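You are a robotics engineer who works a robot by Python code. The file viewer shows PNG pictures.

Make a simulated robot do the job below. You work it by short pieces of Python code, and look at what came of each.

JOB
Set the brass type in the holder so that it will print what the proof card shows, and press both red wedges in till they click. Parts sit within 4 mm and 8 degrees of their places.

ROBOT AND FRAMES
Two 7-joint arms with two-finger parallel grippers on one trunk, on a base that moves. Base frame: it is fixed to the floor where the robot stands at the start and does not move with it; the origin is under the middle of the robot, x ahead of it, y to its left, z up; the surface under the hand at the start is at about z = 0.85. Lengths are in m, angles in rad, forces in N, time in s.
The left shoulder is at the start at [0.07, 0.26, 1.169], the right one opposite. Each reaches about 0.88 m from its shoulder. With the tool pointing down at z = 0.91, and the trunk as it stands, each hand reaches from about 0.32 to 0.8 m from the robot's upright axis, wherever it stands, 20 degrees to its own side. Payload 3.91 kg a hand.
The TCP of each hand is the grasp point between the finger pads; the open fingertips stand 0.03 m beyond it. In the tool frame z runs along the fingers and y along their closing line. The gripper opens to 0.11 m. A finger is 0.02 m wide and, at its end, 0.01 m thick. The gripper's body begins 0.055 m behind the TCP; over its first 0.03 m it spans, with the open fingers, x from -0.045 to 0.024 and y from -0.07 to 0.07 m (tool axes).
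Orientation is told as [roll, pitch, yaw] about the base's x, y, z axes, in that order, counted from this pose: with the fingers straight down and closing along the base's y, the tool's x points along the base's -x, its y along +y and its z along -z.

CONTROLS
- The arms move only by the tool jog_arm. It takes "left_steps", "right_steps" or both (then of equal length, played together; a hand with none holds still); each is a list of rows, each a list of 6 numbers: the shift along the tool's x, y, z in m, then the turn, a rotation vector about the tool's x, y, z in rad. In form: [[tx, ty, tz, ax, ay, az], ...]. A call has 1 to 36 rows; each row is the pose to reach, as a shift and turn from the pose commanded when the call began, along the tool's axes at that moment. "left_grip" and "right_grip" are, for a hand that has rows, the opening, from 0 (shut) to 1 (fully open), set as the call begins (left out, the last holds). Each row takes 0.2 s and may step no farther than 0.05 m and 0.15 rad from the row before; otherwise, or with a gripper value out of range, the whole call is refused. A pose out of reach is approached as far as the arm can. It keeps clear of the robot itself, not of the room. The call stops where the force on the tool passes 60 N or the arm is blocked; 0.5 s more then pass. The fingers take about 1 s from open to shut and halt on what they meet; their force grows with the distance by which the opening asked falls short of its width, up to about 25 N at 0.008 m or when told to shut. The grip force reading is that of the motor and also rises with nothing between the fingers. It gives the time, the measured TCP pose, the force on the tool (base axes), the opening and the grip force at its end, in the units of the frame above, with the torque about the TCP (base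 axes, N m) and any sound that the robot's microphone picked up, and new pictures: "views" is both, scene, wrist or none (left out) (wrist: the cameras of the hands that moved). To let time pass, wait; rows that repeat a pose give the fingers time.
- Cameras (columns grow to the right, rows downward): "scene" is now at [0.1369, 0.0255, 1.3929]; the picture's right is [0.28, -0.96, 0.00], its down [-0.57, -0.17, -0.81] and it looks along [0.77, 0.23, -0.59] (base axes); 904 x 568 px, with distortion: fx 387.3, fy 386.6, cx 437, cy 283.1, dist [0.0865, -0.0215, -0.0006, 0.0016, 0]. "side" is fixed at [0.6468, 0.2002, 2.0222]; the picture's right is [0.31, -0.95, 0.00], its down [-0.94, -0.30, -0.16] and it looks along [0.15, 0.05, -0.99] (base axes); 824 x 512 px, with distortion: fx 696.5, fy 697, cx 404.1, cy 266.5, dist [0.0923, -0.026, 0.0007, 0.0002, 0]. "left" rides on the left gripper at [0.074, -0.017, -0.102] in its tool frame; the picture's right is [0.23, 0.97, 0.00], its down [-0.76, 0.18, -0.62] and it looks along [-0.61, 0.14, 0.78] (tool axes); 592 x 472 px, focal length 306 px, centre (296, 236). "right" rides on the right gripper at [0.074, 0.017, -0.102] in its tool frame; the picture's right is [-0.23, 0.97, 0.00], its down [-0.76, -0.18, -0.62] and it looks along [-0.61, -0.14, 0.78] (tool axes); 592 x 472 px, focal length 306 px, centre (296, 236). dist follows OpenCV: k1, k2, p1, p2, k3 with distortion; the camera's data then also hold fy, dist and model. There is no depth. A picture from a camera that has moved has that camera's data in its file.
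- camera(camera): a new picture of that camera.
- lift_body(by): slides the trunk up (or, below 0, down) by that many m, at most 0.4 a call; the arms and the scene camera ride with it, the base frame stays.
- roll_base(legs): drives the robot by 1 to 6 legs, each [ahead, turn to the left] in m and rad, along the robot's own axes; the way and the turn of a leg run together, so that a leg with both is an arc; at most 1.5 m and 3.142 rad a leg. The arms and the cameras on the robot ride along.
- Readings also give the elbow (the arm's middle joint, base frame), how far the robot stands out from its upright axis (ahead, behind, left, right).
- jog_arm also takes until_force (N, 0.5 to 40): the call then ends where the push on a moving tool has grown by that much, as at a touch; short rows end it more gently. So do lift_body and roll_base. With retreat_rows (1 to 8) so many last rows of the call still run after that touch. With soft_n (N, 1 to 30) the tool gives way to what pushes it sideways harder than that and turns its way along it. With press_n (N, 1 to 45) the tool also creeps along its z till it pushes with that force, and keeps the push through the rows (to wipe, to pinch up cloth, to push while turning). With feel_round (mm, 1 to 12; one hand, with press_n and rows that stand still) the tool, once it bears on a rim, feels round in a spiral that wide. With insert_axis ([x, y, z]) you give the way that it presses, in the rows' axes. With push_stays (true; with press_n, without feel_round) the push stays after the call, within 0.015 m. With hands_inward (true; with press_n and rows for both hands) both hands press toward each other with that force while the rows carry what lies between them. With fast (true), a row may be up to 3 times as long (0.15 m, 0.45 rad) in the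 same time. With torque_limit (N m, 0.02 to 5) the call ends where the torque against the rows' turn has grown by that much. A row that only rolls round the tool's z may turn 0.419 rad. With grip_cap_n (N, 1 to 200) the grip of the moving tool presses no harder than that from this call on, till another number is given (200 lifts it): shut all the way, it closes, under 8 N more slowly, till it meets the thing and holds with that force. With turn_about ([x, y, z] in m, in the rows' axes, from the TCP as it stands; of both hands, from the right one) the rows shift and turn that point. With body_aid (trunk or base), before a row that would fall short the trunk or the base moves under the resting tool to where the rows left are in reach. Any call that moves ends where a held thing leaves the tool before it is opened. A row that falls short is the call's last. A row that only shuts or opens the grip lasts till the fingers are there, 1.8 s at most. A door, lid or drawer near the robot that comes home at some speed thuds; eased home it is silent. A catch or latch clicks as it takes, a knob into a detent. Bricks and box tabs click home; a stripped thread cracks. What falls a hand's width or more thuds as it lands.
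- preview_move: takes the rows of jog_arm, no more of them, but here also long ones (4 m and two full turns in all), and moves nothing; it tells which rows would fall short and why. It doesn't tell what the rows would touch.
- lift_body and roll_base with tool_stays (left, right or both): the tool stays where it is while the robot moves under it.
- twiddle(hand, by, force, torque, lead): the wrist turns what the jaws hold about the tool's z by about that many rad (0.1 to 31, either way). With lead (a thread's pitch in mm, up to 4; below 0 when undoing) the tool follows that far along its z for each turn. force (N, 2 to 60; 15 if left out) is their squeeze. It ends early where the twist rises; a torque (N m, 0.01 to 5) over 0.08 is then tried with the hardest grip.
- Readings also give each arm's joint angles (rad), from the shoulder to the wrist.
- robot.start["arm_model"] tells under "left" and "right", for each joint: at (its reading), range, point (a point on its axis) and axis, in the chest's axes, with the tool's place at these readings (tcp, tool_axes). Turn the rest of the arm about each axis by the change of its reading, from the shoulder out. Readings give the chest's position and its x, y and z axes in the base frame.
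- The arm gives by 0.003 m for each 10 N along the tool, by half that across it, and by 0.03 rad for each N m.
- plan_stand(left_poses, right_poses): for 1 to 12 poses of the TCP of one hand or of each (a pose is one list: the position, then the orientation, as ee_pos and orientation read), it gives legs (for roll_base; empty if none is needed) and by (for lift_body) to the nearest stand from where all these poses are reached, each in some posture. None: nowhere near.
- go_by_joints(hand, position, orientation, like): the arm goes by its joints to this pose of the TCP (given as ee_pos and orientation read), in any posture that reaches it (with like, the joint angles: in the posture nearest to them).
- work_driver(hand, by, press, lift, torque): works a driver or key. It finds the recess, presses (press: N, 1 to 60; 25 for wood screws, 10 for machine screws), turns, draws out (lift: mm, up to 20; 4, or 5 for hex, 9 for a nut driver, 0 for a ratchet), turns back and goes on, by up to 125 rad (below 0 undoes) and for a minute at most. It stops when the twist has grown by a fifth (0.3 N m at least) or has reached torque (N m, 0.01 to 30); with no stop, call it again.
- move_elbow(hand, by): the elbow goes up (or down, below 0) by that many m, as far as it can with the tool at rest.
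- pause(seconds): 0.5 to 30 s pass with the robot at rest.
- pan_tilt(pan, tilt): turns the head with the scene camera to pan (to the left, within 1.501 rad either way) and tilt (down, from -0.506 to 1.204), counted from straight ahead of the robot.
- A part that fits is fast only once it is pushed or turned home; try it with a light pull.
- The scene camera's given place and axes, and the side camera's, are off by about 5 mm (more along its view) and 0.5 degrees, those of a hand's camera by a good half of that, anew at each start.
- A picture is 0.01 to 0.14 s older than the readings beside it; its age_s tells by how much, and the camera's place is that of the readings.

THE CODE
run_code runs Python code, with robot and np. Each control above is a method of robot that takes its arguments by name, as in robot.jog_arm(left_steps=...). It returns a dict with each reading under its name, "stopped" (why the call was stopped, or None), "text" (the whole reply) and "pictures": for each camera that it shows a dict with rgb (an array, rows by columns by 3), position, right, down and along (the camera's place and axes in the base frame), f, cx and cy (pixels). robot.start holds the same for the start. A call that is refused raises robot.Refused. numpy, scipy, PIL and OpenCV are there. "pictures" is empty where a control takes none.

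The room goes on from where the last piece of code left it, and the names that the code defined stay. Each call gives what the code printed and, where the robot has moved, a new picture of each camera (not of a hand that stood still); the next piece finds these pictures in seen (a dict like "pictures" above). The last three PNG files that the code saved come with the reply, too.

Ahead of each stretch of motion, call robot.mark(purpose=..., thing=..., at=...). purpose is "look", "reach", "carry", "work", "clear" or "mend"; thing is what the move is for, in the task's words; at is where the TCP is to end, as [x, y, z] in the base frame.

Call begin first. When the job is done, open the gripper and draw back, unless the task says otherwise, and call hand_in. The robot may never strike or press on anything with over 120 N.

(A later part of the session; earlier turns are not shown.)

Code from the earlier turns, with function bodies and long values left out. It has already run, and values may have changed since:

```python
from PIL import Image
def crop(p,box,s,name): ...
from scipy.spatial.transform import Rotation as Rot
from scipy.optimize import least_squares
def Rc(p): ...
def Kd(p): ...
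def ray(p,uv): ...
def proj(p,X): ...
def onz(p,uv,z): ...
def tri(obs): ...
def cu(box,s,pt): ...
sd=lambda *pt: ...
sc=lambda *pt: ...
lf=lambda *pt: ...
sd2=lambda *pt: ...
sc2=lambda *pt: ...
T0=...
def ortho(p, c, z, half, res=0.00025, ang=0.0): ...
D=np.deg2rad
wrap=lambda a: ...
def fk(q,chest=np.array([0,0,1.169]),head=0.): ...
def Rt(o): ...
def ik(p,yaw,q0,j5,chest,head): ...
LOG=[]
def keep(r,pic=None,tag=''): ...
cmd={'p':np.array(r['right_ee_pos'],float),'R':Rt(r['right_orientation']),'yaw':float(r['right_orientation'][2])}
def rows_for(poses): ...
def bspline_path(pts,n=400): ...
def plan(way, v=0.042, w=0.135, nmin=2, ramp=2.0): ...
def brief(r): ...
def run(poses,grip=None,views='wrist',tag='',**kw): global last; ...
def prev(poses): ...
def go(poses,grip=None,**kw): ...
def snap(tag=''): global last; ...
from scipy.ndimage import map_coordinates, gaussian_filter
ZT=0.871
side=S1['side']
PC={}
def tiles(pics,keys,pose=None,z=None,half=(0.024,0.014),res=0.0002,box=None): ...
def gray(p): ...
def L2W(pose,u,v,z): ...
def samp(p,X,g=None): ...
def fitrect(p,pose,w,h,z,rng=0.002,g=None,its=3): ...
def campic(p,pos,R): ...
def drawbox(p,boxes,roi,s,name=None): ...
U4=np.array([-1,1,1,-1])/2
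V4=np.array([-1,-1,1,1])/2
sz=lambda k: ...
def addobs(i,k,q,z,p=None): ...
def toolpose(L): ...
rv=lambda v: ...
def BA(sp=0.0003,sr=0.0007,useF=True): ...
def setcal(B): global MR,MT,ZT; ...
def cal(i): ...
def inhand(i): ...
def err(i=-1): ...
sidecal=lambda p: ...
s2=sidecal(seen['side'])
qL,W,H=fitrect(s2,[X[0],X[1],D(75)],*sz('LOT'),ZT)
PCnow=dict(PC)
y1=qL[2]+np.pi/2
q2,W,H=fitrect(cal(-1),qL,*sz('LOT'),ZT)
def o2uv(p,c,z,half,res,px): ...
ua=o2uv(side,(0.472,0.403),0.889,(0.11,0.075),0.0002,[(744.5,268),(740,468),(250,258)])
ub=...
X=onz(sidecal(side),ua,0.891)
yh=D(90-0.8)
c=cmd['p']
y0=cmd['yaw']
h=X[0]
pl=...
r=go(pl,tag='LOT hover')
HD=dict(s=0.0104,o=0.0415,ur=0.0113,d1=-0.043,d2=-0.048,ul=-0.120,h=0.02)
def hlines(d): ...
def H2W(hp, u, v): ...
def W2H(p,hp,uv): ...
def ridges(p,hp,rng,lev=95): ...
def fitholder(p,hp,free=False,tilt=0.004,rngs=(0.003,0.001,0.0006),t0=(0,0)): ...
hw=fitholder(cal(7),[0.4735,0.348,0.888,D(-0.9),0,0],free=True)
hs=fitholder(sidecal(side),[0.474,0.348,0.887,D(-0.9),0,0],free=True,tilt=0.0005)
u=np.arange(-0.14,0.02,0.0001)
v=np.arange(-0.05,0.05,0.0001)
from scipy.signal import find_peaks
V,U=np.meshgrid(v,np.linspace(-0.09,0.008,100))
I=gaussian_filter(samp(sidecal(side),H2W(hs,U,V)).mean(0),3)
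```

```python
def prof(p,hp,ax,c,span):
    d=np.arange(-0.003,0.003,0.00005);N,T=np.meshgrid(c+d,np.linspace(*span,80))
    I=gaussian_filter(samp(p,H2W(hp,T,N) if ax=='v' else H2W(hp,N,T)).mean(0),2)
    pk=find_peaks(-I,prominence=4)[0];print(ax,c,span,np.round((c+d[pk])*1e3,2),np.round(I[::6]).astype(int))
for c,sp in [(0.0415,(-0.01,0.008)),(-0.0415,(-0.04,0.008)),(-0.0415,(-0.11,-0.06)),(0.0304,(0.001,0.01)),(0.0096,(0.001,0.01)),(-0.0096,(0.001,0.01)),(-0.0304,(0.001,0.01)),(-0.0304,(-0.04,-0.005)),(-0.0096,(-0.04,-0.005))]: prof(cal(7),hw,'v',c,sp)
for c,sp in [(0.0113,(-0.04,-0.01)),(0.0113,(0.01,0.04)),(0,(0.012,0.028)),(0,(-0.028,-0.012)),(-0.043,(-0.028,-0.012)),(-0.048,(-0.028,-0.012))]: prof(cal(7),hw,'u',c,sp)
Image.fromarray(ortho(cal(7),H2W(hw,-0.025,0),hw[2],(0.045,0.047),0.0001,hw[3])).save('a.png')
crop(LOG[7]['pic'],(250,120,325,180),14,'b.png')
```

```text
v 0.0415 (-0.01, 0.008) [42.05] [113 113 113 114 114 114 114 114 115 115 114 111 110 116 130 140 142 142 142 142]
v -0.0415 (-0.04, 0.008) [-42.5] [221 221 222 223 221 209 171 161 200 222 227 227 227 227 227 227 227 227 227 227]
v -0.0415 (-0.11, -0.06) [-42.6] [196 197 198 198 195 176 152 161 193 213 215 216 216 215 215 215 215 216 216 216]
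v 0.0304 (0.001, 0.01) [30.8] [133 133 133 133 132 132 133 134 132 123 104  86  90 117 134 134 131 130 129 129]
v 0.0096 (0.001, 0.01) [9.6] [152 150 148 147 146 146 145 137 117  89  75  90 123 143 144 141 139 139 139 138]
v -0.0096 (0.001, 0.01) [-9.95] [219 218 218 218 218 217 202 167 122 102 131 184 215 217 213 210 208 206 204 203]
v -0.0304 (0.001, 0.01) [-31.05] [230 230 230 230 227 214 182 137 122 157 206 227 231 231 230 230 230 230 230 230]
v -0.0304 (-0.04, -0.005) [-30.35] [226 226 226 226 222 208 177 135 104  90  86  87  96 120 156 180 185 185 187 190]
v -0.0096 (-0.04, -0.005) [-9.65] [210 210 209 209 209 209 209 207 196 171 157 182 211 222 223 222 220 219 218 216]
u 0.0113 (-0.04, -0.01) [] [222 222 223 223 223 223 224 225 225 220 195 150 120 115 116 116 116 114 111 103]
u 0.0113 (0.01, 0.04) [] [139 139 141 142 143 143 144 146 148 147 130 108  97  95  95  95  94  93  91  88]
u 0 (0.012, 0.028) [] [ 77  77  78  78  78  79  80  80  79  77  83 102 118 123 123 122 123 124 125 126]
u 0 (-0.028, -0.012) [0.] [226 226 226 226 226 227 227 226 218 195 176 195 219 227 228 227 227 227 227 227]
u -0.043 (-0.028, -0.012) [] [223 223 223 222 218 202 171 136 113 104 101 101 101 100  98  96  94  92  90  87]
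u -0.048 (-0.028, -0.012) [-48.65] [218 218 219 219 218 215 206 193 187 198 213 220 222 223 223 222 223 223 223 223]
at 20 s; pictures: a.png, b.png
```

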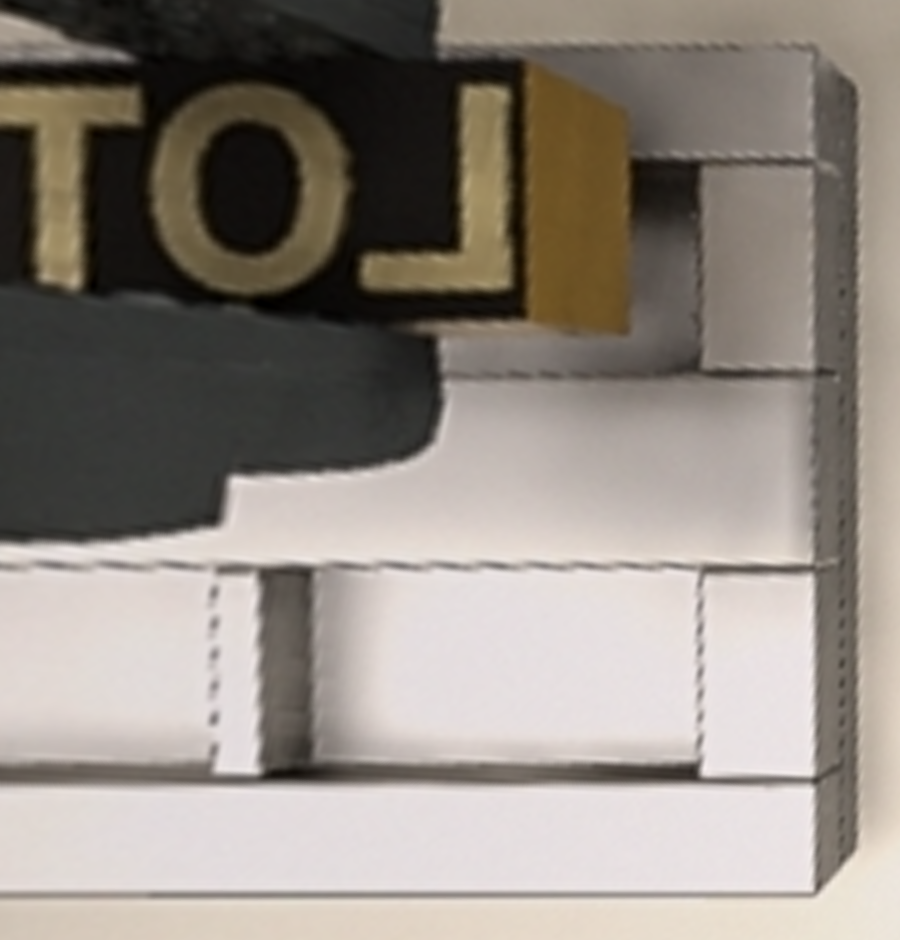

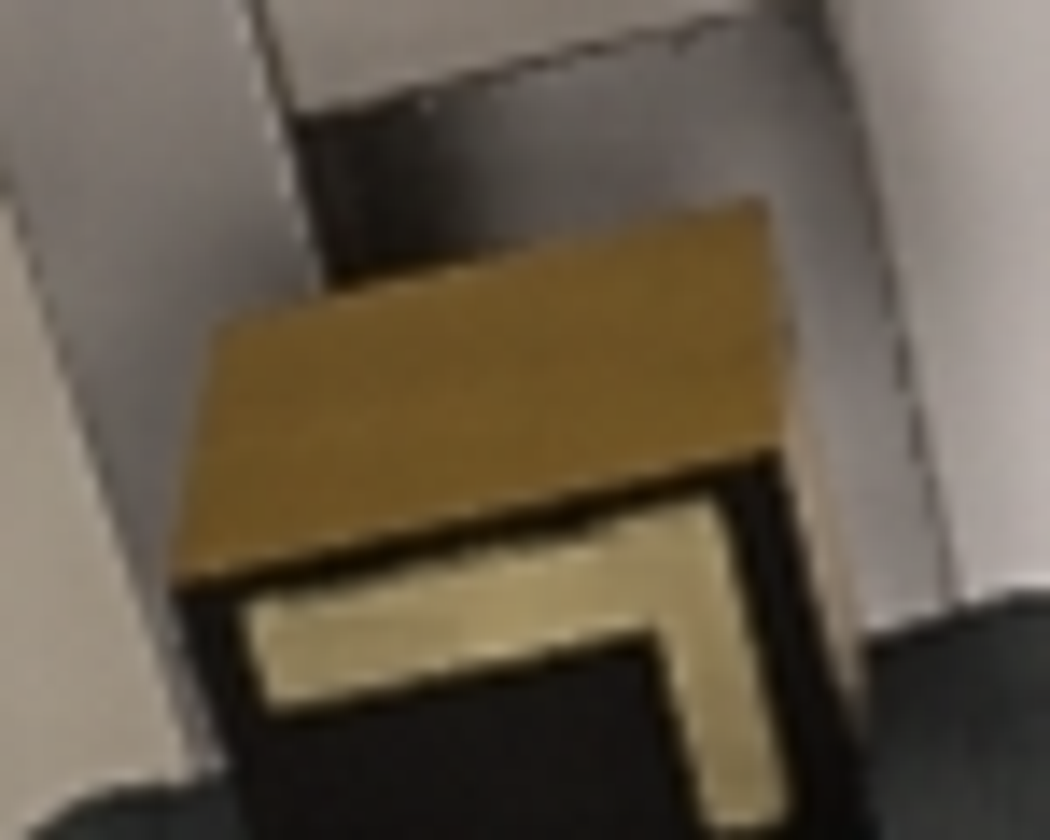

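```python
HD=dict(o=0.04155,ur=0.01135,d1=-0.04345,d2=-0.0478,ul=-0.1205,ol=-0.1315,b=0.00025)
def hlines(d,cam):
    cu_,cv_=cam;L=[]
    for v,sg in ((0.0304,1),(0.0096,-1),(-0.0096,1),(-0.0304,-1)):
        L.append(('v',v,(0.0015,0.0101),0,2.))
        L.append(('v',v,(-0.1305,-0.1219),0,2.))
        L.append(('v',v+sg*d['b'],(-0.118,-0.002) if (cv_-v)*sg>0.002 else (0,0),0,.6))
    L+=[('v',d['o'],(-0.129,0.0101),0,1.),('v',-d['o'],(-0.129,0.0101),0,1.),('u',d['ur'],(-0.04,0.0401),-1 if cu_>0.02 else 0,1. if cu_>0.02 else .3),('u',d['ol'],(-0.04,0.0401),0,1.)]
    for c in (.02,-.02):
        sp=(c-0.008,c+0.0081)
        L+=[('u',0,sp if cu_>0.002 else (0,0),0,2.),('u',d['d1'],sp,-1,1.5),('u',d['d2'],sp,0,1.5),('u',d['ul'],sp,-1,1.)]
    return L
def camuv(p,hp):
    o=(p['position']-hp[:3])@(rv([hp[4],hp[5],0])@rv([0,0,hp[3]]));return (-o[1],o[0])
def ridges(p,hp,rng,lev=95):
    out=[];d=np.arange(-rng-0.0012,rng+0.0012,0.00005);m=22
    rgb=p['rgb'].astype(np.float32);sat=(rgb[...,0]-rgb[...,2])/(rgb[...,0]+20)
    for li,(ax,c,(a,b),ty,wt) in enumerate(hlines(HD,camuv(p,hp))):
        for t0 in np.arange(a,b-0.0039,0.004):
            N,T=np.meshgrid(c+d,np.linspace(t0,t0+0.004,16))
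            X=H2W(hp,T,N) if ax=='v' else H2W(hp,N,T)
            uv=proj(p,X.reshape(-1,3))
            if uv.min()<1 or uv[:,0].max()>p['rgb'].shape[1]-2 or uv[:,1].max()>p['rgb'].shape[0]-2: continue
            if samp(p,X,sat).mean(0).max()>0.36: continue
            I=gaussian_filter(samp(p,X).mean(0),3,mode='nearest')
            l,c0,r_=I[:-2*m],I[m:-m],I[2*m:]
            if ty==0:
                S=np.minimum(l,r_)-c0;i=S.argmax()
                if S[i]>8 and min(l[i],r_[i])>lev and abs(l[i]-r_[i])<1.2*S[i] and 0<i<len(S)-1:
                    j=i+m-6+I[i+m-6:i+m+7].argmin();out.append((li,proj(p,X[:,j].mean(0))[0]))
            else:
                G=ty*np.gradient(I)[m:-m];i=G.argmax()
                if l[i]-r_[i]>35 and l[i]>120 and r_[i]>0.3*l[i] and 0<i<len(G)-1: out.append((li,proj(p,X[:,i+m].mean(0))[0]))
    return out
def fitholder(p,hp,free=(),tilt=0.003,rngs=(0.003,0.0015,0.0008),t0=(0,0),verb=True):
    hp=np.array(hp,float)
    for rng in rngs:
        O=ridges(p,hp,rng);li=np.array([a for a,b in O]);uv=np.array([b for a,b in O]);cam=camuv(p,hp)
        wt=np.array([hlines(HD,cam)[l][4] for l in li])
        def f(x):
            d=dict(HD);d.update({k:HD[k]+x[6+j] for j,k in enumerate(free)})
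            L=hlines(d,cam);Q=W2H(p,x[:6],uv)
            e=np.array([Q[n,1 if L[l][0]=='v' else 0]-L[l][1] for n,l in enumerate(li)])
            return np.r_[e*wt/0.00015,(x[4:6]-t0)/tilt,x[6:]/0.001,(x[2]-hp[2])/0.005]
        R=least_squares(f,np.r_[hp,np.zeros(len(free))],loss='cauchy' if rng<0.001 else 'soft_l1',x_scale=1e-3);hp=R.x[:6]
    e=R.fun[:len(li)]*.15/wt
    if verb:print('  holder',hp*1e3,'n',len(li),'mad',np.median(abs(e)).round(3),{int(l):(int((li==l).sum()),float(np.median(e[li==l]).round(2))) for l in sorted(set(li))})
    if free:print({k:round(float(HD[k]+R.x[6+j]),5) for j,k in enumerate(free)})
    return hp
hw=fitholder(cal(7),[0.4735,0.3488,0.8874,D(-1.05),0,0],free=list(HD))
hh=fitholder(inhand(7),[-0.022,-0.022,-0.057,0,0,0],free=list(HD),tilt=0.02)
p=inhand(7);zz=np.arange(-0.05,-0.03,0.0001)
I=np.array([samp(p,L2W([0,0.0003,0],np.full(20,0.021),np.linspace(-.008,0,20),z),p['rgb'][...,0].astype(np.float32)-p['rgb'][...,2]).mean() for z in zz]);print('foot',zz[np.gradient(gaussian_filter(I,6)).argmax()])
drawbox(p,[([0,0.0003,0],0.042,0.02,-0.043,-0.021)],(240,120,350,245),8,'a.png');
```

```text
holder [473.2043 348.8644 887.4246 -17.6859  -0.1865  -0.731 ] n 87 mad 0.018 {0: (2, -0.0), 3: (2, -0.0), 5: (1, 0.21), 6: (2, -0.0), 8: (16, 0.0), 9: (2, -0.0), 13: (31, 0.0), 14: (19, 0.02), 20: (4, -0.0), 21: (4, 0.01), 22: (4, -0.01)}
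{'o': 0.04161, 'ur': 0.01123, 'd1': -0.04333, 'd2': -0.04776, 'ul': -0.1205, 'ol': -0.1315, 'b': 0.00031}
  holder [-22.5264 -21.925  -57.2902  -5.6757   4.4661  -0.5767] n 87 mad 0.006 {0: (2, -0.0), 3: (2, -0.0), 5: (1, 0.2), 6: (2, -0.0), 8: (16, -0.01), 9: (2, -0.01), 13: (31, -0.0), 14: (19, 0.02), 20: (4, -0.0), 21: (4, 0.02), 22: (4, 0.0)}
{'o': 0.04167, 'ur': 0.01123, 'd1': -0.04327, 'd2': -0.0477, 'ul': -0.1205, 'ol': -0.1315, 'b': 0.0003}
foot -0.042099999999999776
at 20 s; pictures: a.png
```

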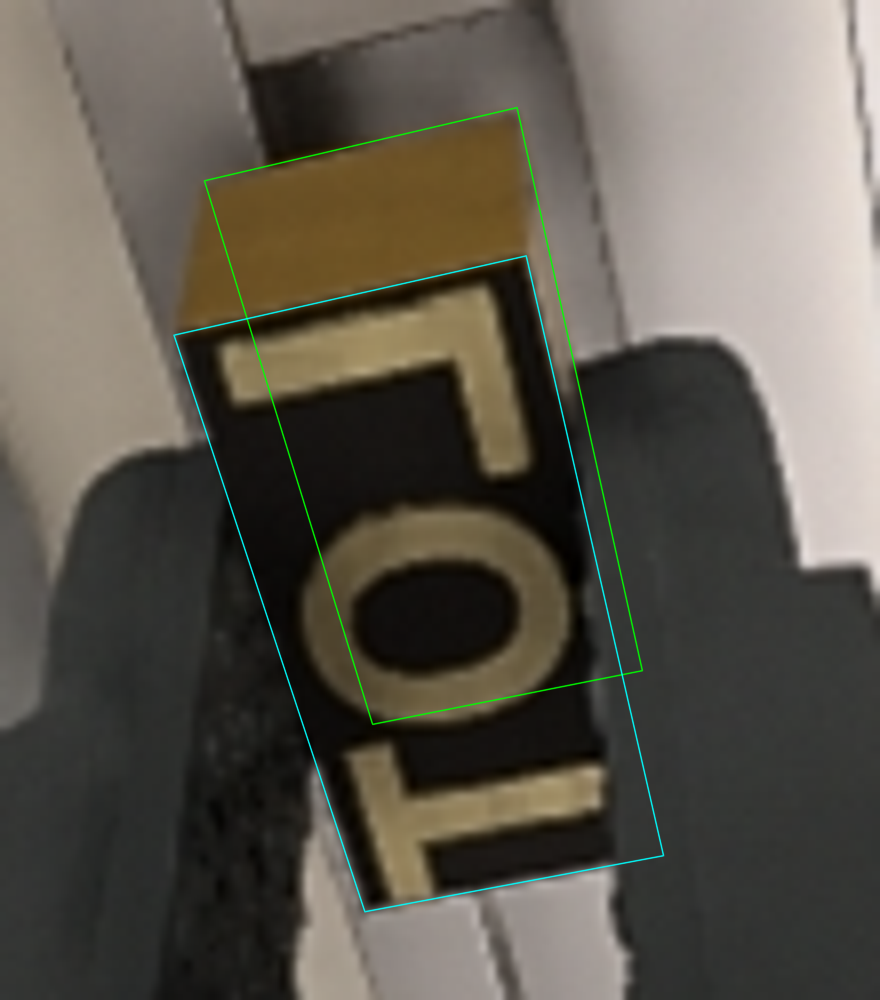

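```python
HD.update(o=0.04163,ur=0.01123,d1=-0.0433,d2=-0.04773,b=0.0003)
HW=np.array([0.4732,0.3489,0.8874,-0.0177,0,0])
def hR(hp): return rv([hp[4],hp[5],0])@rv([0,0,hp[3]])
R90=Rt([0,0,np.pi/2])
def holder_in_hand(i=-1,**kw):
    p,R=toolpose(LOG[i]);Rr=Rt(LOG[i]['o']);R=Rot.from_matrix([R,Rr]).mean().as_matrix();p=(p+LOG[i]['p'])/2
    M=R90@R.T;o=M@(HW[:3]-p);w=Rot.from_matrix(M@hR(HW)).as_rotvec()
    return fitholder(inhand(i),np.r_[o,w[2],w[0],w[1]],t0=(w[0],w[1]),**kw)
def miss(hh,held,u,v):
    # held: x,y,yaw,ztop of the piece in the hand. Returns the world shift that puts its foot on (u,v) at rim height, and the turn
    f=(np.array([held[0],held[1],held[3]-0.022])-hh[:3])@hR(hh)
    d=hR(HW)@(np.array([v,-u,0])-f);dy=hh[3]-held[2]
    print('  foot u,v,h (mm)',np.array([-f[1],f[0],f[2]])*1e3,'shift',d*1e3,'turn mrad',round(dy*1e3,1));return d,dy
hh=holder_in_hand(7);held=[0,0.0003,0.001,-0.021]
d,dy=miss(hh,held,-0.0215,0.02)
t=cmd['p']+d+[0,0,0.002];y=cmd['yaw']+dy
r=run([(t+[0,0,0.005],y),(t,y)],tag='LOT rim');err()
hh=holder_in_hand();d,dy=miss(hh,held,-0.0215,0.02)
crop(LOG[-1]['pic'],(200,60,440,270),5,'a.png')
```

```text
holder [-22.515  -21.9208 -57.3181  -5.1376   2.1441   4.6623] n 86 mad 0.003 {0: (2, 0.0), 3: (2, -0.02), 6: (2, 0.0), 8: (16, 0.0), 9: (2, 0.0), 13: (31, 0.0), 14: (19, 0.01), 20: (4, 0.01), 21: (4, 0.0), 22: (4, -0.03)}
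  foot u,v,h (mm) [-22.3666  22.3335  14.3753] shift [ -2.3485  -0.8252 -14.3753] turn mrad -6.1
t 21.1 pos [0.494  0.3666 0.9322] ori [-0.005  0.002  1.553] cmd [0.493  0.3674 0.9326] 1.5507 
  F [-0.2, 0.0, -2.2] M [0.0, -0.01, 0.01] w 0.0194 gf 21.5 stop None 
  q [1.874, 0.145, -1.93, 1.772, -1.21, 0.23, 2.402] elbow [0.6054, 0.1695, 1.2714] chest [0.0932, 0.0734, 1.1693]
  >> right joints allow a turn about the tool's z of: [0.524, -5.585]
  log 8
  cam-pose - cmd (mm) [ 0.4949  0.0703 -1.1773] mrad [-3.2969 -4.7809 -0.859 ]  reading-cmd [ 0.9599 -0.8205 -0.4247]
  holder [-19.4112 -19.9423 -45.3123   1.0421   1.8396   3.9341] n 72 mad 0.05 {0: (2, -0.02), 3: (2, 0.01), 6: (2, 0.0), 8: (9, 0.0), 9: (2, 0.08), 13: (27, -0.0), 14: (16, -0.01), 20: (4, 0.04), 21: (4, -0.0), 22: (4, -0.02)}
  foot u,v,h (mm) [-20.2264  19.4232   2.3514] shift [ 0.5993  1.2632 -2.3514] turn mrad 0.0
at 21 s; pictures: scene, right, side, a.png
```

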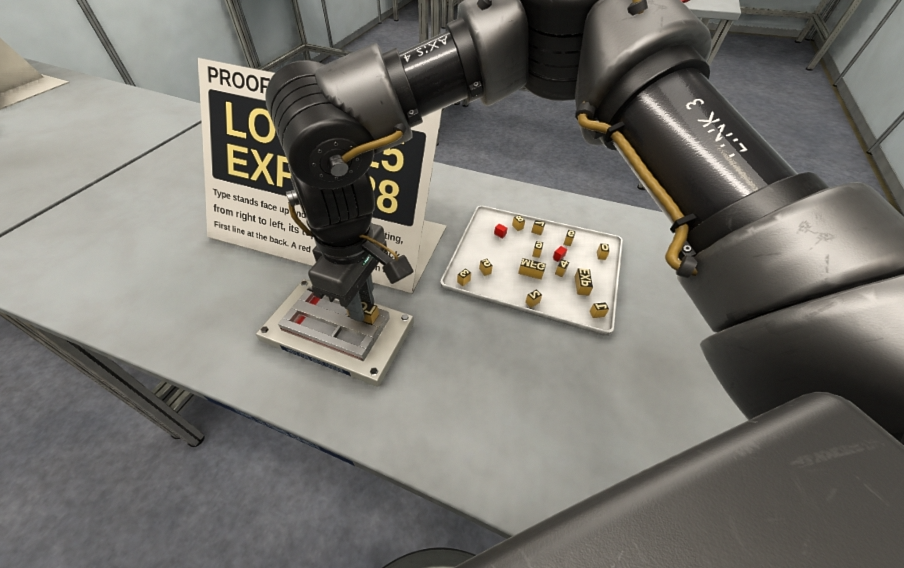

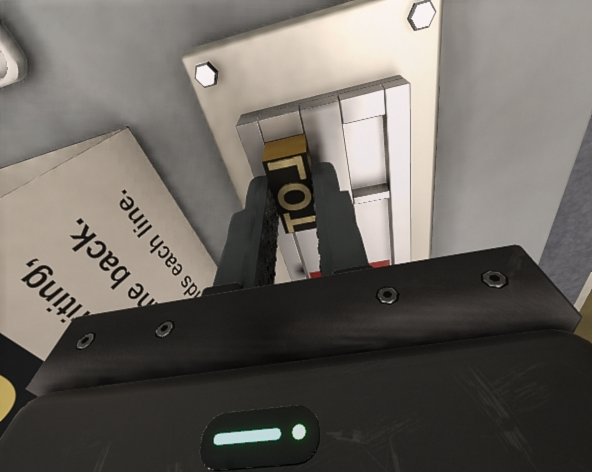

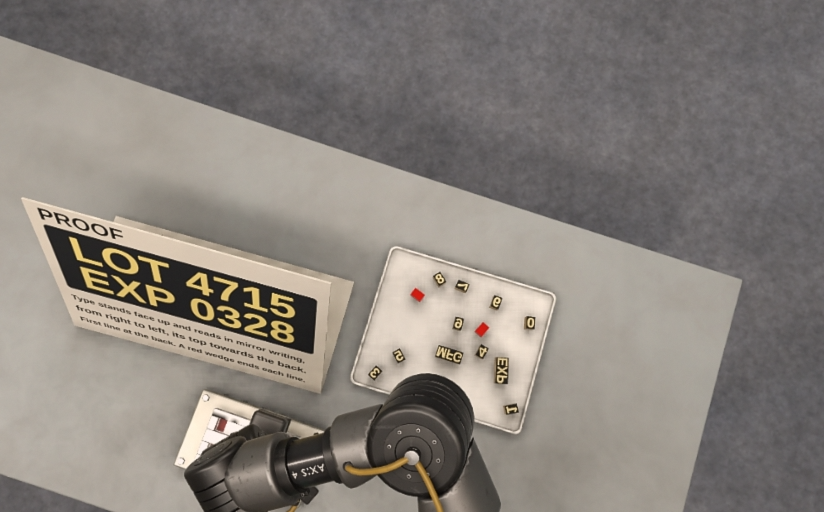

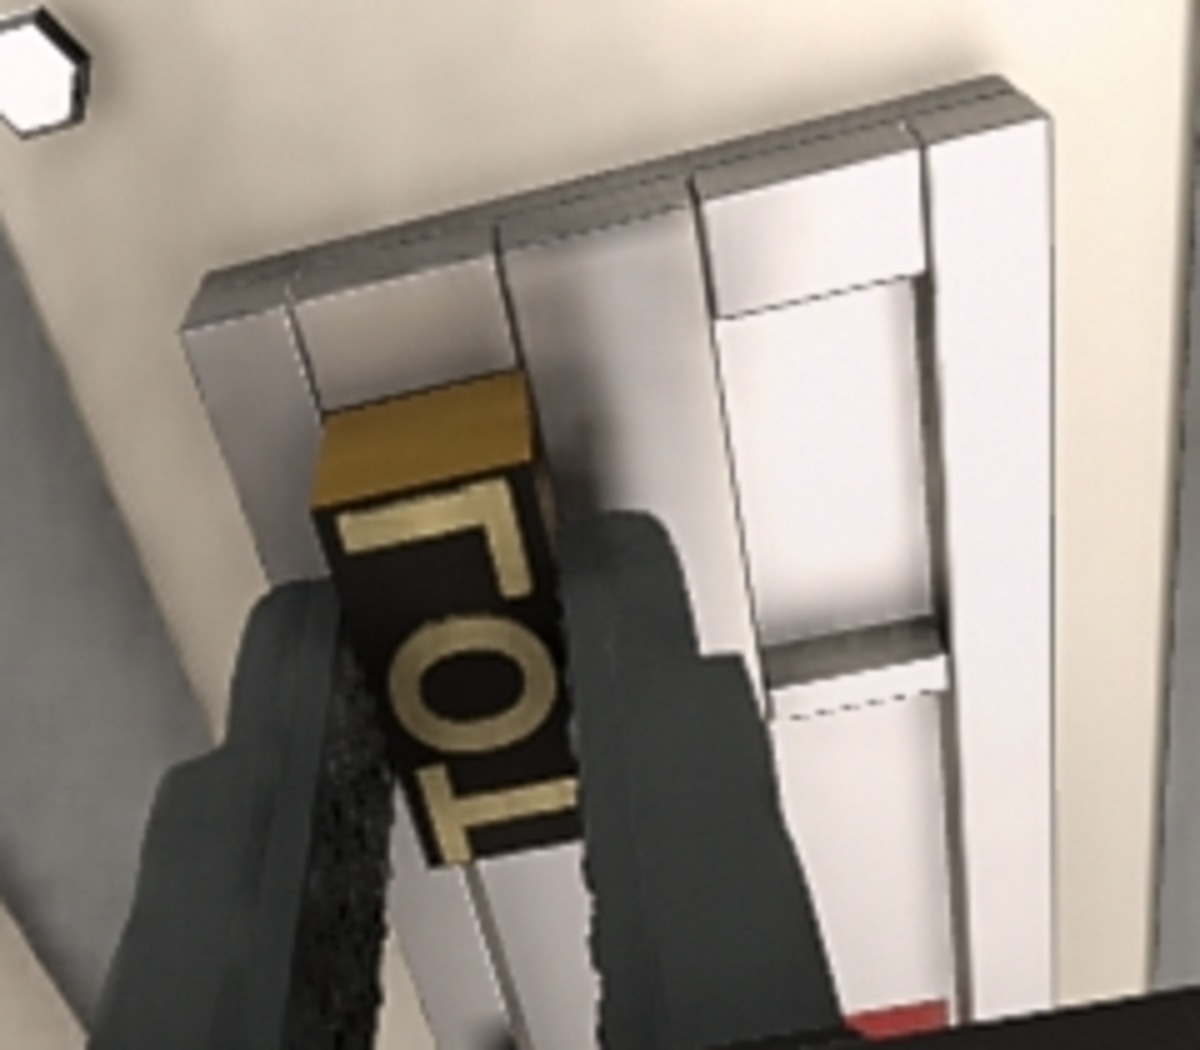

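```python
i=keep(last,seen['right'],'settled');hh=holder_in_hand();d,dy=miss(hh,held,-0.0215,0.02)
t=cmd['p']+d+[0,0,0.0008];y=cmd['yaw']+dy
r=run([(t,y)],tag='LOT rim2');err()
hh=holder_in_hand();d,dy=miss(hh,held,-0.0215,0.02)
if np.hypot(*d[:2])<0.0004:
    t=cmd['p']+d
    r=run([(t+[0,0,-k],y+dy) for k in (0.0,0.003,0.006,0.0085,0.0105)],until_force=4,tag='LOT in');err()
    hh=holder_in_hand();d,dy=miss(hh,held,-0.0215,0.02)
    print(fitrect(inhand(-1),[0,0,0],*sz('LOT'),-0.021))
crop(LOG[-1]['pic'],(200,60,440,270),5,'a.png')
```

```text
holder [-19.4101 -19.9347 -45.3216   1.1292   1.8874   3.9268] n 71 mad 0.052 {0: (2, -0.02), 3: (2, 0.0), 6: (2, 0.0), 8: (9, 0.0), 9: (2, 0.07), 13: (26, -0.0), 14: (16, -0.01), 20: (4, 0.04), 21: (4, -0.0), 22: (4, -0.02)}
  foot u,v,h (mm) [-20.2172  19.4238   2.3596] shift [ 0.5988  1.2724 -2.3596] turn mrad 0.1
t 21.6 pos [0.4949 0.3684 0.9303] ori [-0.005  0.003  1.548] cmd [0.4936 0.3687 0.9311] 1.5508 
  F [-0.1, 0.2, -1.7] M [-0.01, 0.0, 0.02] w 0.0194 gf 21.2 stop None 
  q [1.871, 0.141, -1.934, 1.763, -1.208, 0.229, 2.396] elbow [0.604, 0.172, 1.2716] chest [0.0933, 0.0735, 1.1693]
  >> right joints allow a turn about the tool's z of: [0.524, -5.585]
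  log 10
  cam-pose - cmd (mm) [ 0.3984  0.6976 -0.2456] mrad [-2.2621 -4.5778 -1.3036]  reading-cmd [ 1.261  -0.2929 -0.7652]
  holder [-20.129  -21.4696 -43.9244   1.6722   4.3962   2.8729] n 74 mad 0.006 {0: (2, -0.02), 3: (2, 0.0), 6: (2, 0.0), 8: (10, -0.0), 9: (2, -0.02), 13: (28, 0.0), 14: (16, -0.01), 20: (4, 0.05), 21: (4, -0.03), 22: (4, -0.0)}
  foot u,v,h (mm) [-21.7399  20.1628   0.8865] shift [-0.167  -0.237  -0.8865] turn mrad 0.7
t 23.4 pos [0.4941 0.368  0.9217] ori [-0.005  0.003  1.552] cmd [0.4941 0.368  0.9217] 1.552 
  F [-0.7, -0.3, -2.3] M [0.0, 0.0, 0.02] w 0.0194 gf 21.5 stop stopped in row 5 (right hand): the force on the tool changed by as much as was asked; the commanded pose now lies on the row's line, as far along as the tool got 
  q [1.85, 0.138, -1.941, 1.756, -1.203, 0.211, 2.393] elbow [0.6057, 0.172, 1.2632] chest [0.0931, 0.0733, 1.1692]
  >> right joints allow a turn about the tool's z of: [0.524, -5.585]
  >> stopped in row 5 (right hand): the force on the tool changed by as much as was asked; the commanded pose now lies on the row's line, as far along as the tool got
  log 11
  cam-pose - cmd (mm) [-0.4808  2.3216 -0.8428] mrad [ 0.7495 -1.9728 -0.3547]  reading-cmd [0. 0. 0.]
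  holder [-19.7779 -22.0095 -33.6458   2.9878   2.8062   6.0666] n 68 mad 0.047 {0: (2, -0.0), 3: (2, -0.0), 6: (2, -0.0), 8: (11, 0.05), 9: (2, 0.0), 13: (25, 0.0), 14: (13, 0.01), 20: (4, 0.01), 21: (4, 0.0), 22: (3, 0.0)}
  foot u,v,h (mm) [-22.224   19.901   -9.2967] shift [ 0.0862 -0.7256  9.2967] turn mrad 2.0
(array([0.    , 0.0003, 0.0017]), np.float64(0.042), np.float64(0.019799999999999995))
at 23 s; pictures: scene, right, side, a.png
```

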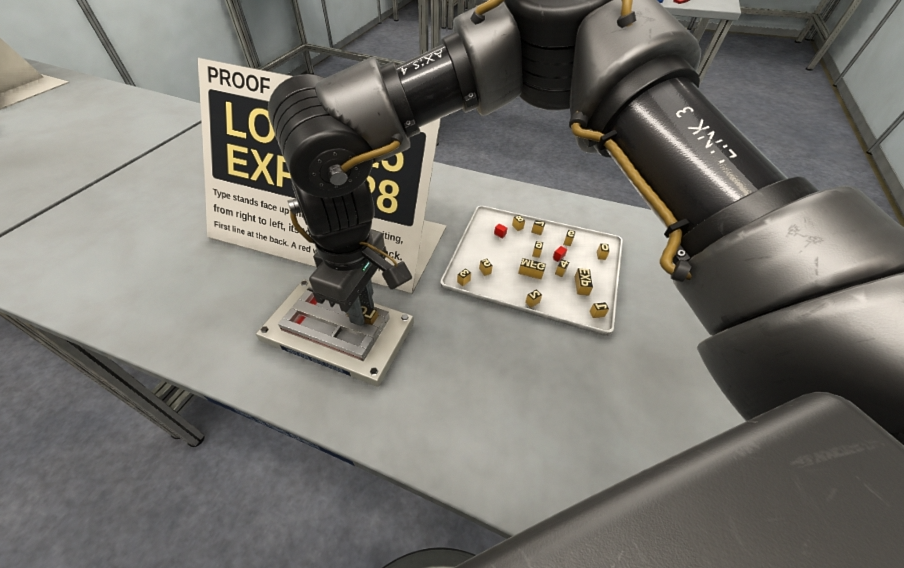

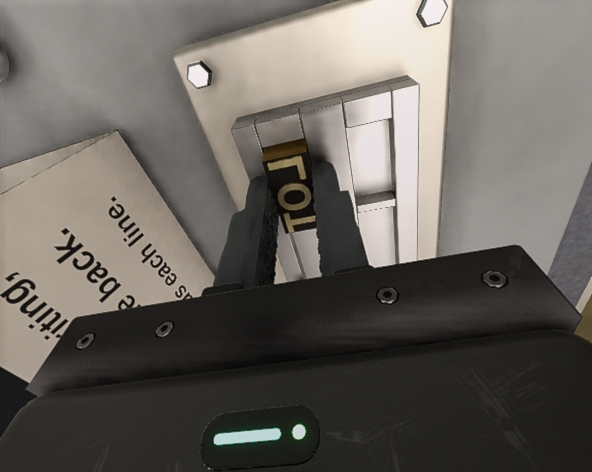

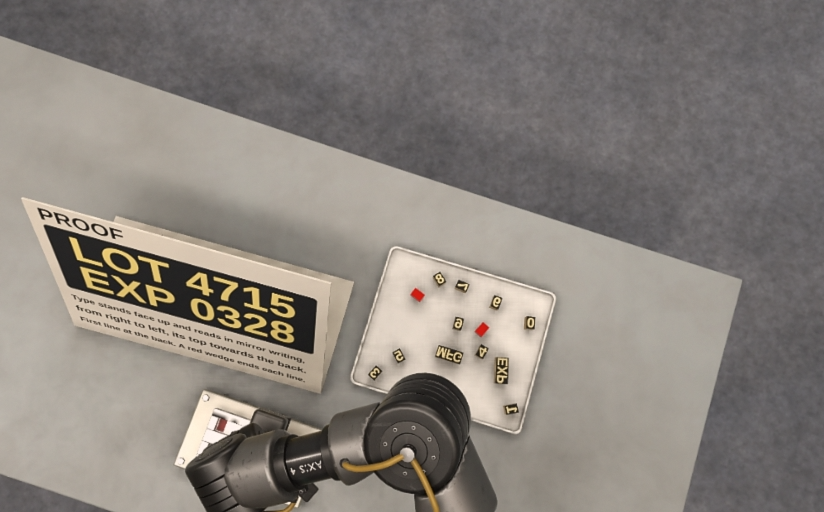

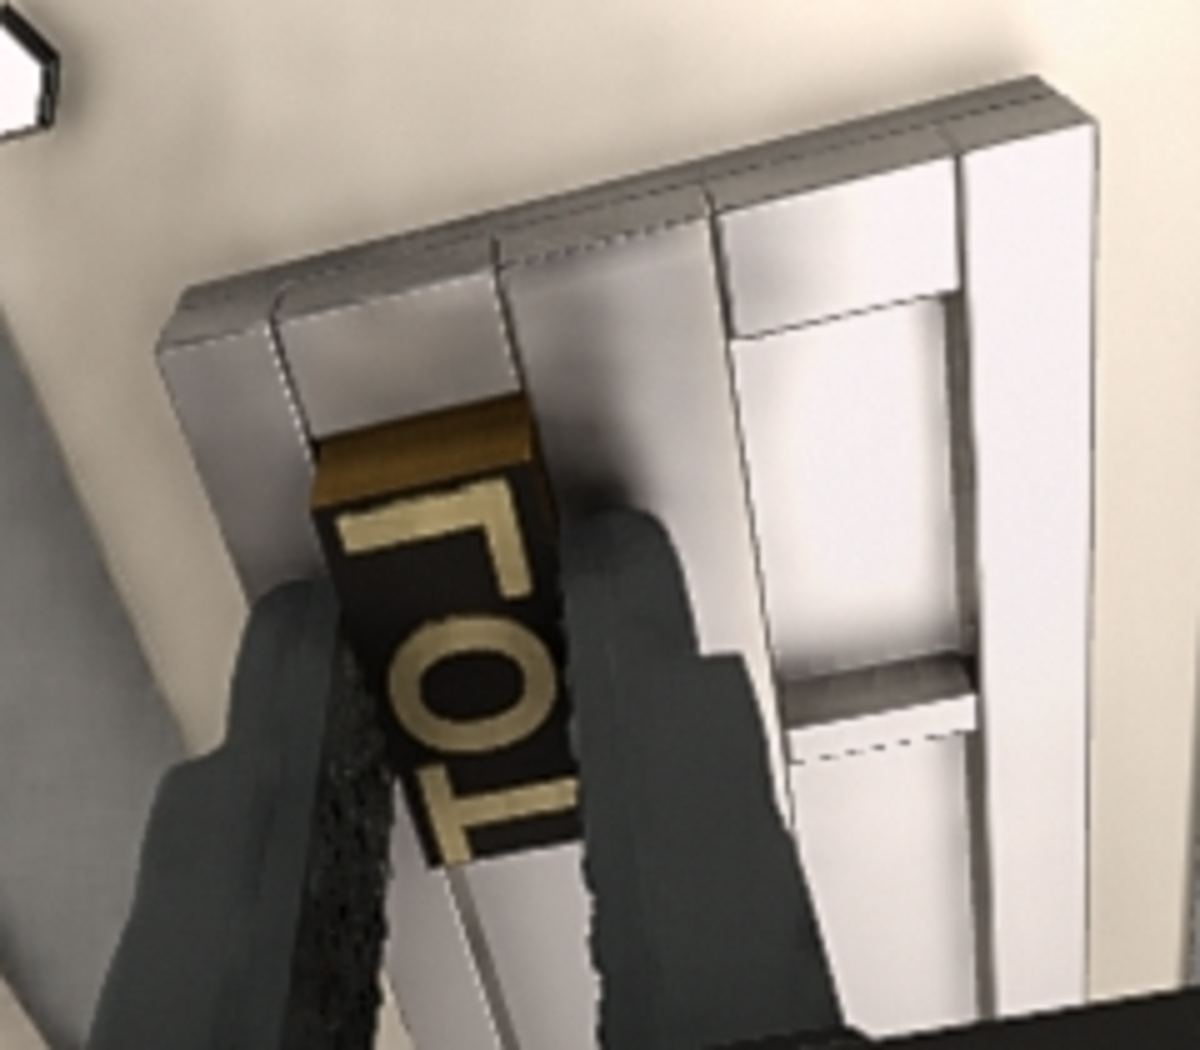

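```python
cmd['p']=np.array([t[0],t[1],0.9213]);cmd['yaw']=float(y+0.0007);cmd['R']=Rt([0,0,cmd['yaw']])
def run(poses,grip=None,views='wrist',tag='',**kw):
    global last
    a=dict(right_steps=rows_for(poses),views=views,**kw)
    if grip is not None:a['right_grip']=float(grip/0.11)
    r=robot.jog_arm(**a);last=r
    if 'right' in r['pictures']: keep(r,tag=tag)
    if r['stopped']:
        m=np.array(r['right_ee_pos'],float)
        if 'right' in r['pictures']: m=(m+toolpose(LOG[-1])[0])/2
        Q=np.array([np.r_[cmd['p'],cmd['yaw']]]+[np.r_[p,y] for p,y in poses]);s=np.linspace(0,len(Q)-1,3000)
        Q=np.stack([np.interp(s,np.arange(len(Q)),Q[:,j]) for j in range(4)],1)
        q=Q[np.linalg.norm((Q[:,:3]-m)*[.2,.2,1],axis=1).argmin()];cmd['p']=q[:3].copy();cmd['yaw']=float(q[3])
    else:
        cmd['p']=np.array(poses[-1][0],float);cmd['yaw']=float(poses[-1][1])
    cmd['R']=Rt([0,0,cmd['yaw']])
    print(f"[{len(LOG)-1} {tag}] t",r['t'],'pos',np.array(r['right_ee_pos']),np.array(r['right_orientation']),'cmd',cmd['p'],'F',r['right_ft_force'],'w',r['right_grip_width'],'gf',r['right_grasp_force'],'j7',r['right_joint angles'][6])
    known=('t:','left_','right_','right joints','trunk','robot x','stands','chest','head')
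    for l in r['text'].split('\n'):
        if not l.startswith(known): print('  >>',l[:200])
    return r
CA=np.array([0.5884,0.3288,0.853]);CB=np.array([0.7407,0.3344,1.11])
CARD=np.array([CA+(CB-CA)*a+np.array([-0.04,1,0])*b for a in np.linspace(0,1,40) for b in np.linspace(0,.41,40)])
HAND=np.array([(x,y,z) for x in(-.024,.024) for y in(-.06,0,.06) for z in(-.055,-.085,-.12)]+[(-.045,y,z) for y in (-.02,.02) for z in (-.055,-.1)]+[(x,y,z) for x in (.07,.105) for y in(-.005,.045) for z in(-.09,-.14)]+[(x,y,.03) for x in(-.021,.021) for y in(-.028,.028)]+[(.05*np.cos(a),.05*np.sin(a),z) for a in np.arange(0,6.28,.52) for z in(-.14,-.18,-.22,-.26)])
from scipy.spatial import cKDTree
CT=cKDTree(CARD)
def cardgap(pl): return min(CT.query(HAND@Rt([0,0,y]).T+p)[0].min() for p,y in pl)
def travel(pl,**kw):
    g=cardgap(pl);print('card gap',round(g,3));assert g>0.012
    return go(pl,**kw)
def sidecheck(keys,pic=None):
    s=sidecal(pic or robot.camera(camera='side')['pictures']['side']);ok=True
    for k in keys:
        q2,W,H=fitrect(s,PCnow[k],*sz(k),ZT,rng=0.0016,its=2);e=(q2-PCnow[k])*[1e3,1e3,57.3]
        print('  side',k,e.round(1),round(W*1e3,1),round(H*1e3,1));ok&=bool(np.hypot(*e[:2])<0.8)
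    return ok
def release(k,w=0.028):
    robot.mark(purpose="clear",thing=k,at=[float(cmd['p'][0]),float(cmd['p'][1]),0.95])
    return run([(cmd['p'],cmd['yaw'])],grip=w,tag='release')
ZG=0.895;ZHOV=0.914
def graspxy(k,off): return L2W(PCnow[k],-off,0,0)[:2]
def reach(k,name,off,turn=0,via=(0.53,0.22),frac=0.3,grip=None):
    g=graspxy(k,off);y1=PCnow[k][2]+np.pi/2+turn;c=cmd['p'];y0=cmd['yaw']
    robot.mark(purpose="reach",thing=name,at=[float(g[0]),float(g[1]),ZG])
    pl=plan([(c[0],c[1],c[2]+0.012,y0),(c[0],c[1],0.968,y0),(via[0],via[1],0.965,y0+frac*(y1-y0)),(g[0],g[1],0.945,y1),(g[0],g[1],ZHOV,y1)],v=0.04,w=0.145)
    return travel(pl,tag=k+' hover',grip=grip)
def lookpiece(k,off,g=None,z=None):
    z=ZT-0.0005-cmd['p'][2] if z is None else z
    q,W,H=fitrect(inhand(-1),[0,-off,0],*sz(k),z,rng=0.003,g=g)
    q,W,H=fitrect(inhand(-1),q,*sz(k),z,rng=0.001,g=g,its=2)
    print('  piece in hand',(q*[1e3,1e3,57.3]).round(2),'W,H',round(W*1e3,2),round(H*1e3,2),'z',round(z,4))
    drawbox(inhand(-1),[(q,*sz(k),z-0.022,z)],(190,80,410,260),5,'a.png')
    return q,W,H
assert sidecheck(['4','7','5'])
release('LOT type')
r=reach('4','type 4',0.004);err()
q,W,H=lookpiece('4',0.004)
```

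```text
side 4 [-0.1  0.1  0.6] 14.7 20.3
  side 7 [-0.  -0.1 -1. ] 14.5 20.4
  side 5 [-0.1 -0.1  0.1] 14.5 20.4
[12 release] t 23.9 pos [0.4941 0.3684 0.9216] [-0.005  0.003  1.552] cmd [0.4935 0.3685 0.9213] F [0.3, 0.2, 0.6] w 0.0286 gf 0.0 j7 2.391
card gap 0.08
24 rows: every row is in reach
[13 4 hover] t 29.1 pos [0.7336 0.0949 0.9116] [-0.002 -0.004 -1.787] cmd [0.7309 0.095  0.914 ] F [0.2, 0.0, -0.5] w 0.0286 gf 0.1 j7 -1.3
  cam-pose - cmd (mm) [ 1.6707 -0.3444 -0.9008] mrad [-4.275   0.1536 -0.8091]  reading-cmd [ 2.7433 -0.1156 -2.4   ]
  piece in hand [ 1.21 -2.86  0.75] W,H 14.0 20.15 z -0.0387
at 29 s; pictures: scene, right, side, a.png
```

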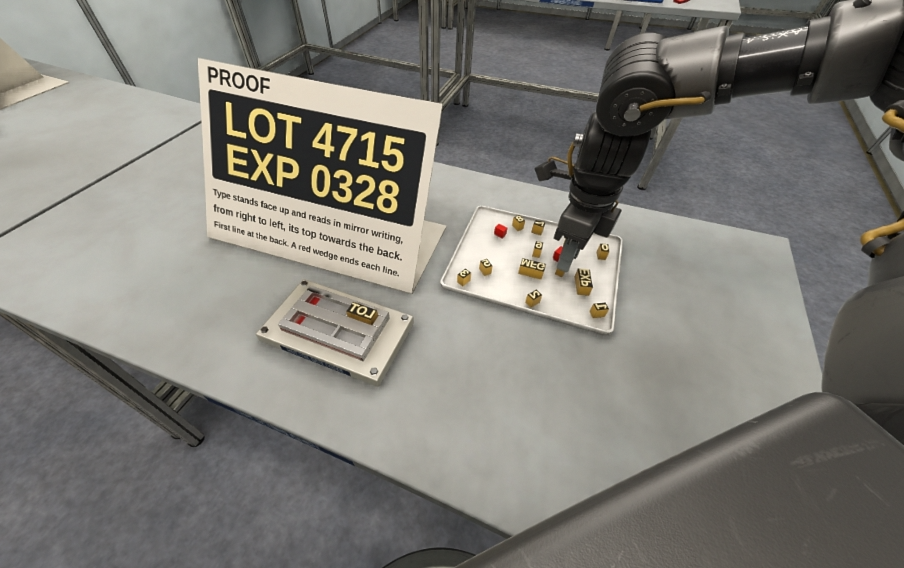

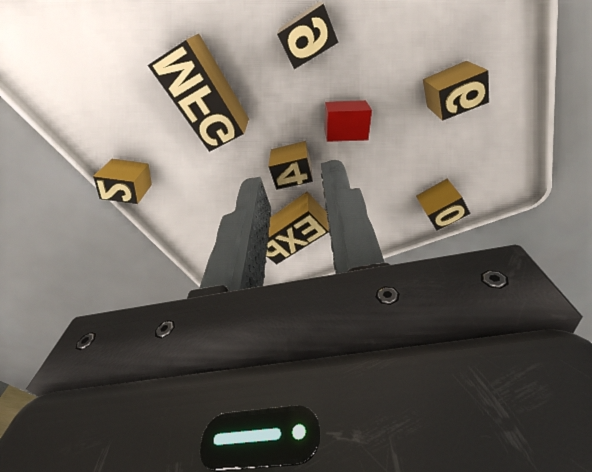

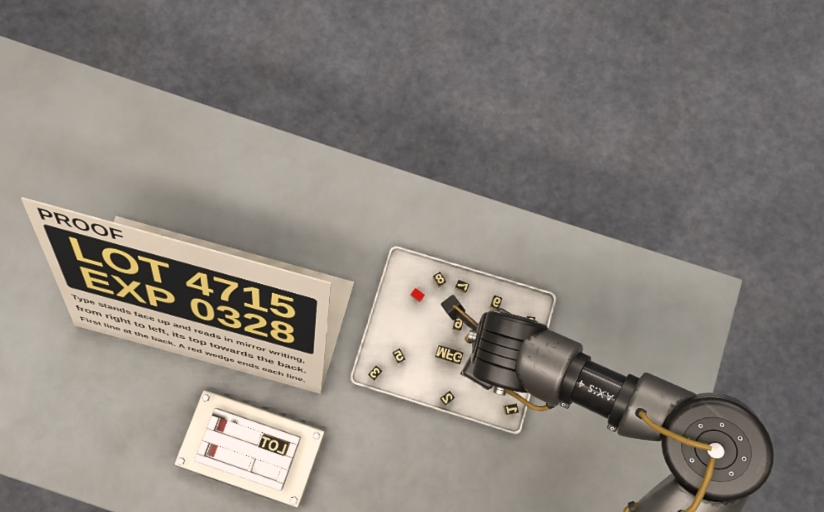

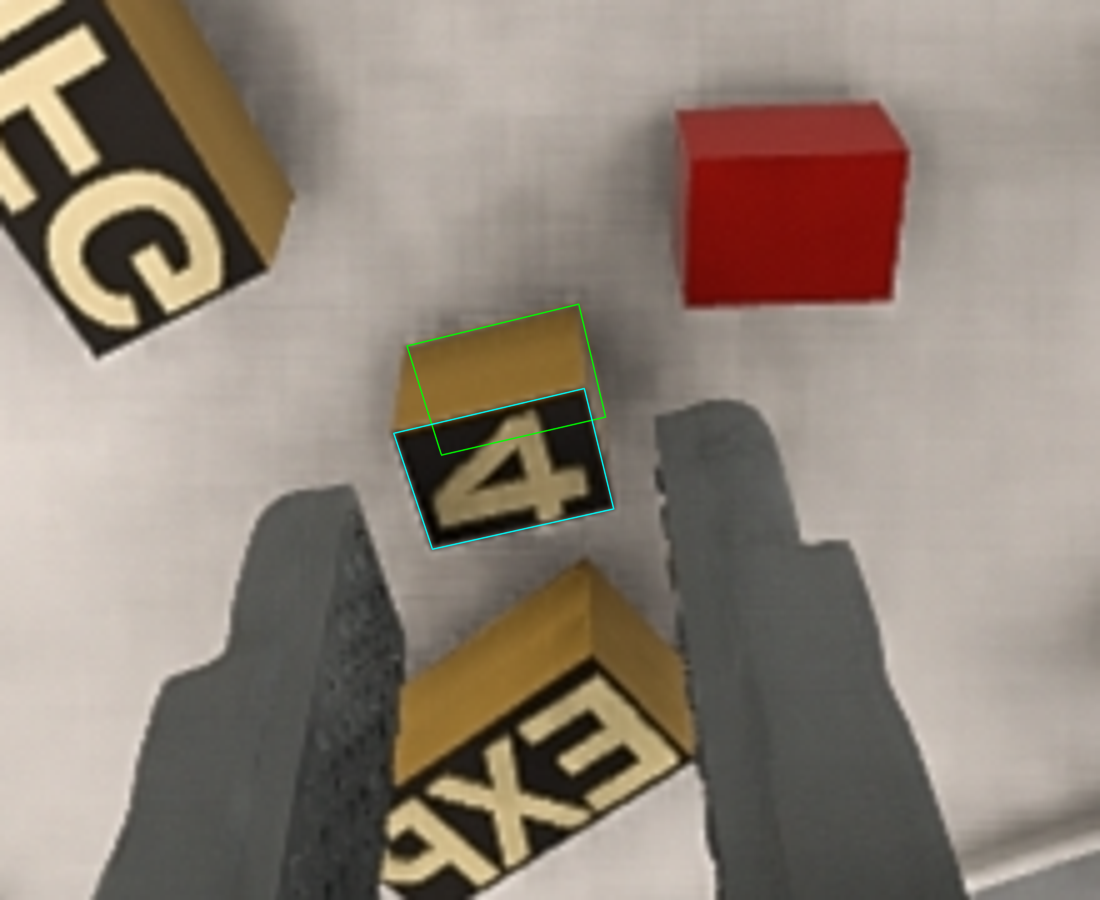

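```python
sc_=sidecal(side);gg=side['rgb'][...,1].astype(np.float32)
for k,th in (('W1',76),('W2',-22)):
    X=onz(sc_,sd2(*T0[k][0]),ZT-0.002)[0];q,W,H=fitrect(sc_,[X[0],X[1],D(th)],0.014,0.02,ZT-0.002,g=gg);PCnow[k]=q;print(k,q,np.rad2deg(q[2]),W,H)
intray=[k for k in PCnow if k!='LOT']
def meanpose(i):
    p,R=toolpose(LOG[i]);return (p+LOG[i]['p'])/2,Rot.from_matrix([R,Rt(LOG[i]['o'])]).mean().as_matrix()
def trayfix(i=-1,must=None):
    p0,R0_=meanpose(i);mk=lambda x:campic(LOG[i]['pic'],p0+x[:3]+rv(x[3:])@R0_@MT,rv(x[3:])@R0_@MR)
    c=mk(np.zeros(6));O=[]
    for k in intray:
        if k[0]=='W':continue
        X=L2W(PCnow[k],U4*sz(k)[0],V4*.02,ZT);uv=proj(c,X)
        if ((X-c['position'])@c['along']).min()<.03 or uv.min()<4 or uv[:,0].max()>587 or (uv[:,1]>325-uv[:,0]*.165).any():continue
        q,W,H=fitrect(c,PCnow[k],*sz(k),ZT,rng=0.0025)
        if abs(W-sz(k)[0]+.00015)<.0007 and abs(H-.01985)<.0005 and abs(q[2]-PCnow[k][2])<.04: O.append((k,X,proj(c,L2W(q,U4*sz(k)[0],V4*.02,ZT))))
    def f(x):
        c=mk(x);r=[x[:3]/0.001,x[3:]/0.002]
        for k,X,uv in O:e=proj(c,X)-uv;r+=[e.mean(0)/.2]
        return np.concatenate(r)
    R=least_squares(f,np.zeros(6),x_scale=1e-3,loss='soft_l1');x=R.x
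    p=p0+x[:3];Rr=rv(x[3:])@R0_
    print('  tray fix',[k for k,_,_ in O],'res',(R.fun[6:]*.2).round(1),'true-cmd',((p-cmd['p'])*1e3).round(2),(Rot.from_matrix(Rr@cmd['R'].T).as_rotvec()*1e3).round(1))
    if must: assert must in [k for k,_,_ in O]
    return p,Rr,mk(x)
def outline(q,w,h):
    t=np.linspace(-.5,.5,40);o=np.ones(40)*.5
    return L2W(q,np.r_[t,t,o,-o]*w,np.r_[o,-o,t,t]*h,0)[:,:2]
def room(k,off,w=0.0286):
    out={}
    for s in (1,-1):
        c=L2W(PCnow[k],-off,s*(w/2+0.0055),0);F=cKDTree(outline([c[0],c[1],PCnow[k][2]],0.02,0.011))
        d={j:F.query(outline(PCnow[j],*sz(j)))[0].min() for j in intray if j!=k};j=min(d,key=d.get);out[s]=(j,round(float(d[j])*1e3,1))
    return out
for k in intray: print(k,room(k,0.004 if len(k)<3 else 0))
p,R,c=trayfix(must='4')
```

```text
W1 [0.7885 0.2269 1.2374] 70.9 0.014899999999999995 0.019899999999999998
W2 [ 0.766   0.1091 -0.4276] -24.5 0.013849999999999998 0.021199999999999993
EXP {1: ('4', 8.7), -1: ('1', 40.2)}
4 {1: ('MFG', 17.0), -1: ('W2', 5.3)}
7 {1: ('9', 28.8), -1: ('8', 1.4)}
1 {1: ('EXP', 27.6), -1: ('EXP', 28.8)}
5 {1: ('3', 28.0), -1: ('3', 21.7)}
0 {1: ('9', 36.3), -1: ('EXP', 39.1)}
3 {1: ('5', 14.1), -1: ('5', 51.6)}
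2 {1: ('MFG', 28.4), -1: ('MFG', 60.6)}
8 {1: ('W1', 28.7), -1: ('7', 8.6)}
6 {1: ('7', 28.4), -1: ('MFG', 17.2)}
9 {1: ('7', 37.1), -1: ('W2', 13.6)}
MFG {1: ('2', 30.5), -1: ('6', 17.4)}
W1 {1: ('8', 38.1), -1: ('8', 27.1)}
W2 {1: ('9', 12.7), -1: ('4', 8.6)}
  tray fix ['EXP', '4', '0', '2', '6', '9', 'MFG'] res [ 0.1  0.   0.1  0.  -0.   0.1  0.1 -0.1 -0.   0.1 -0.  -0.  -0.2 -0.2] true-cmd [ 0.88  0.07 -1.63] [-4.7 -0.1 -0.9]
at 29 s; pictures: none, as the robot has not moved
```

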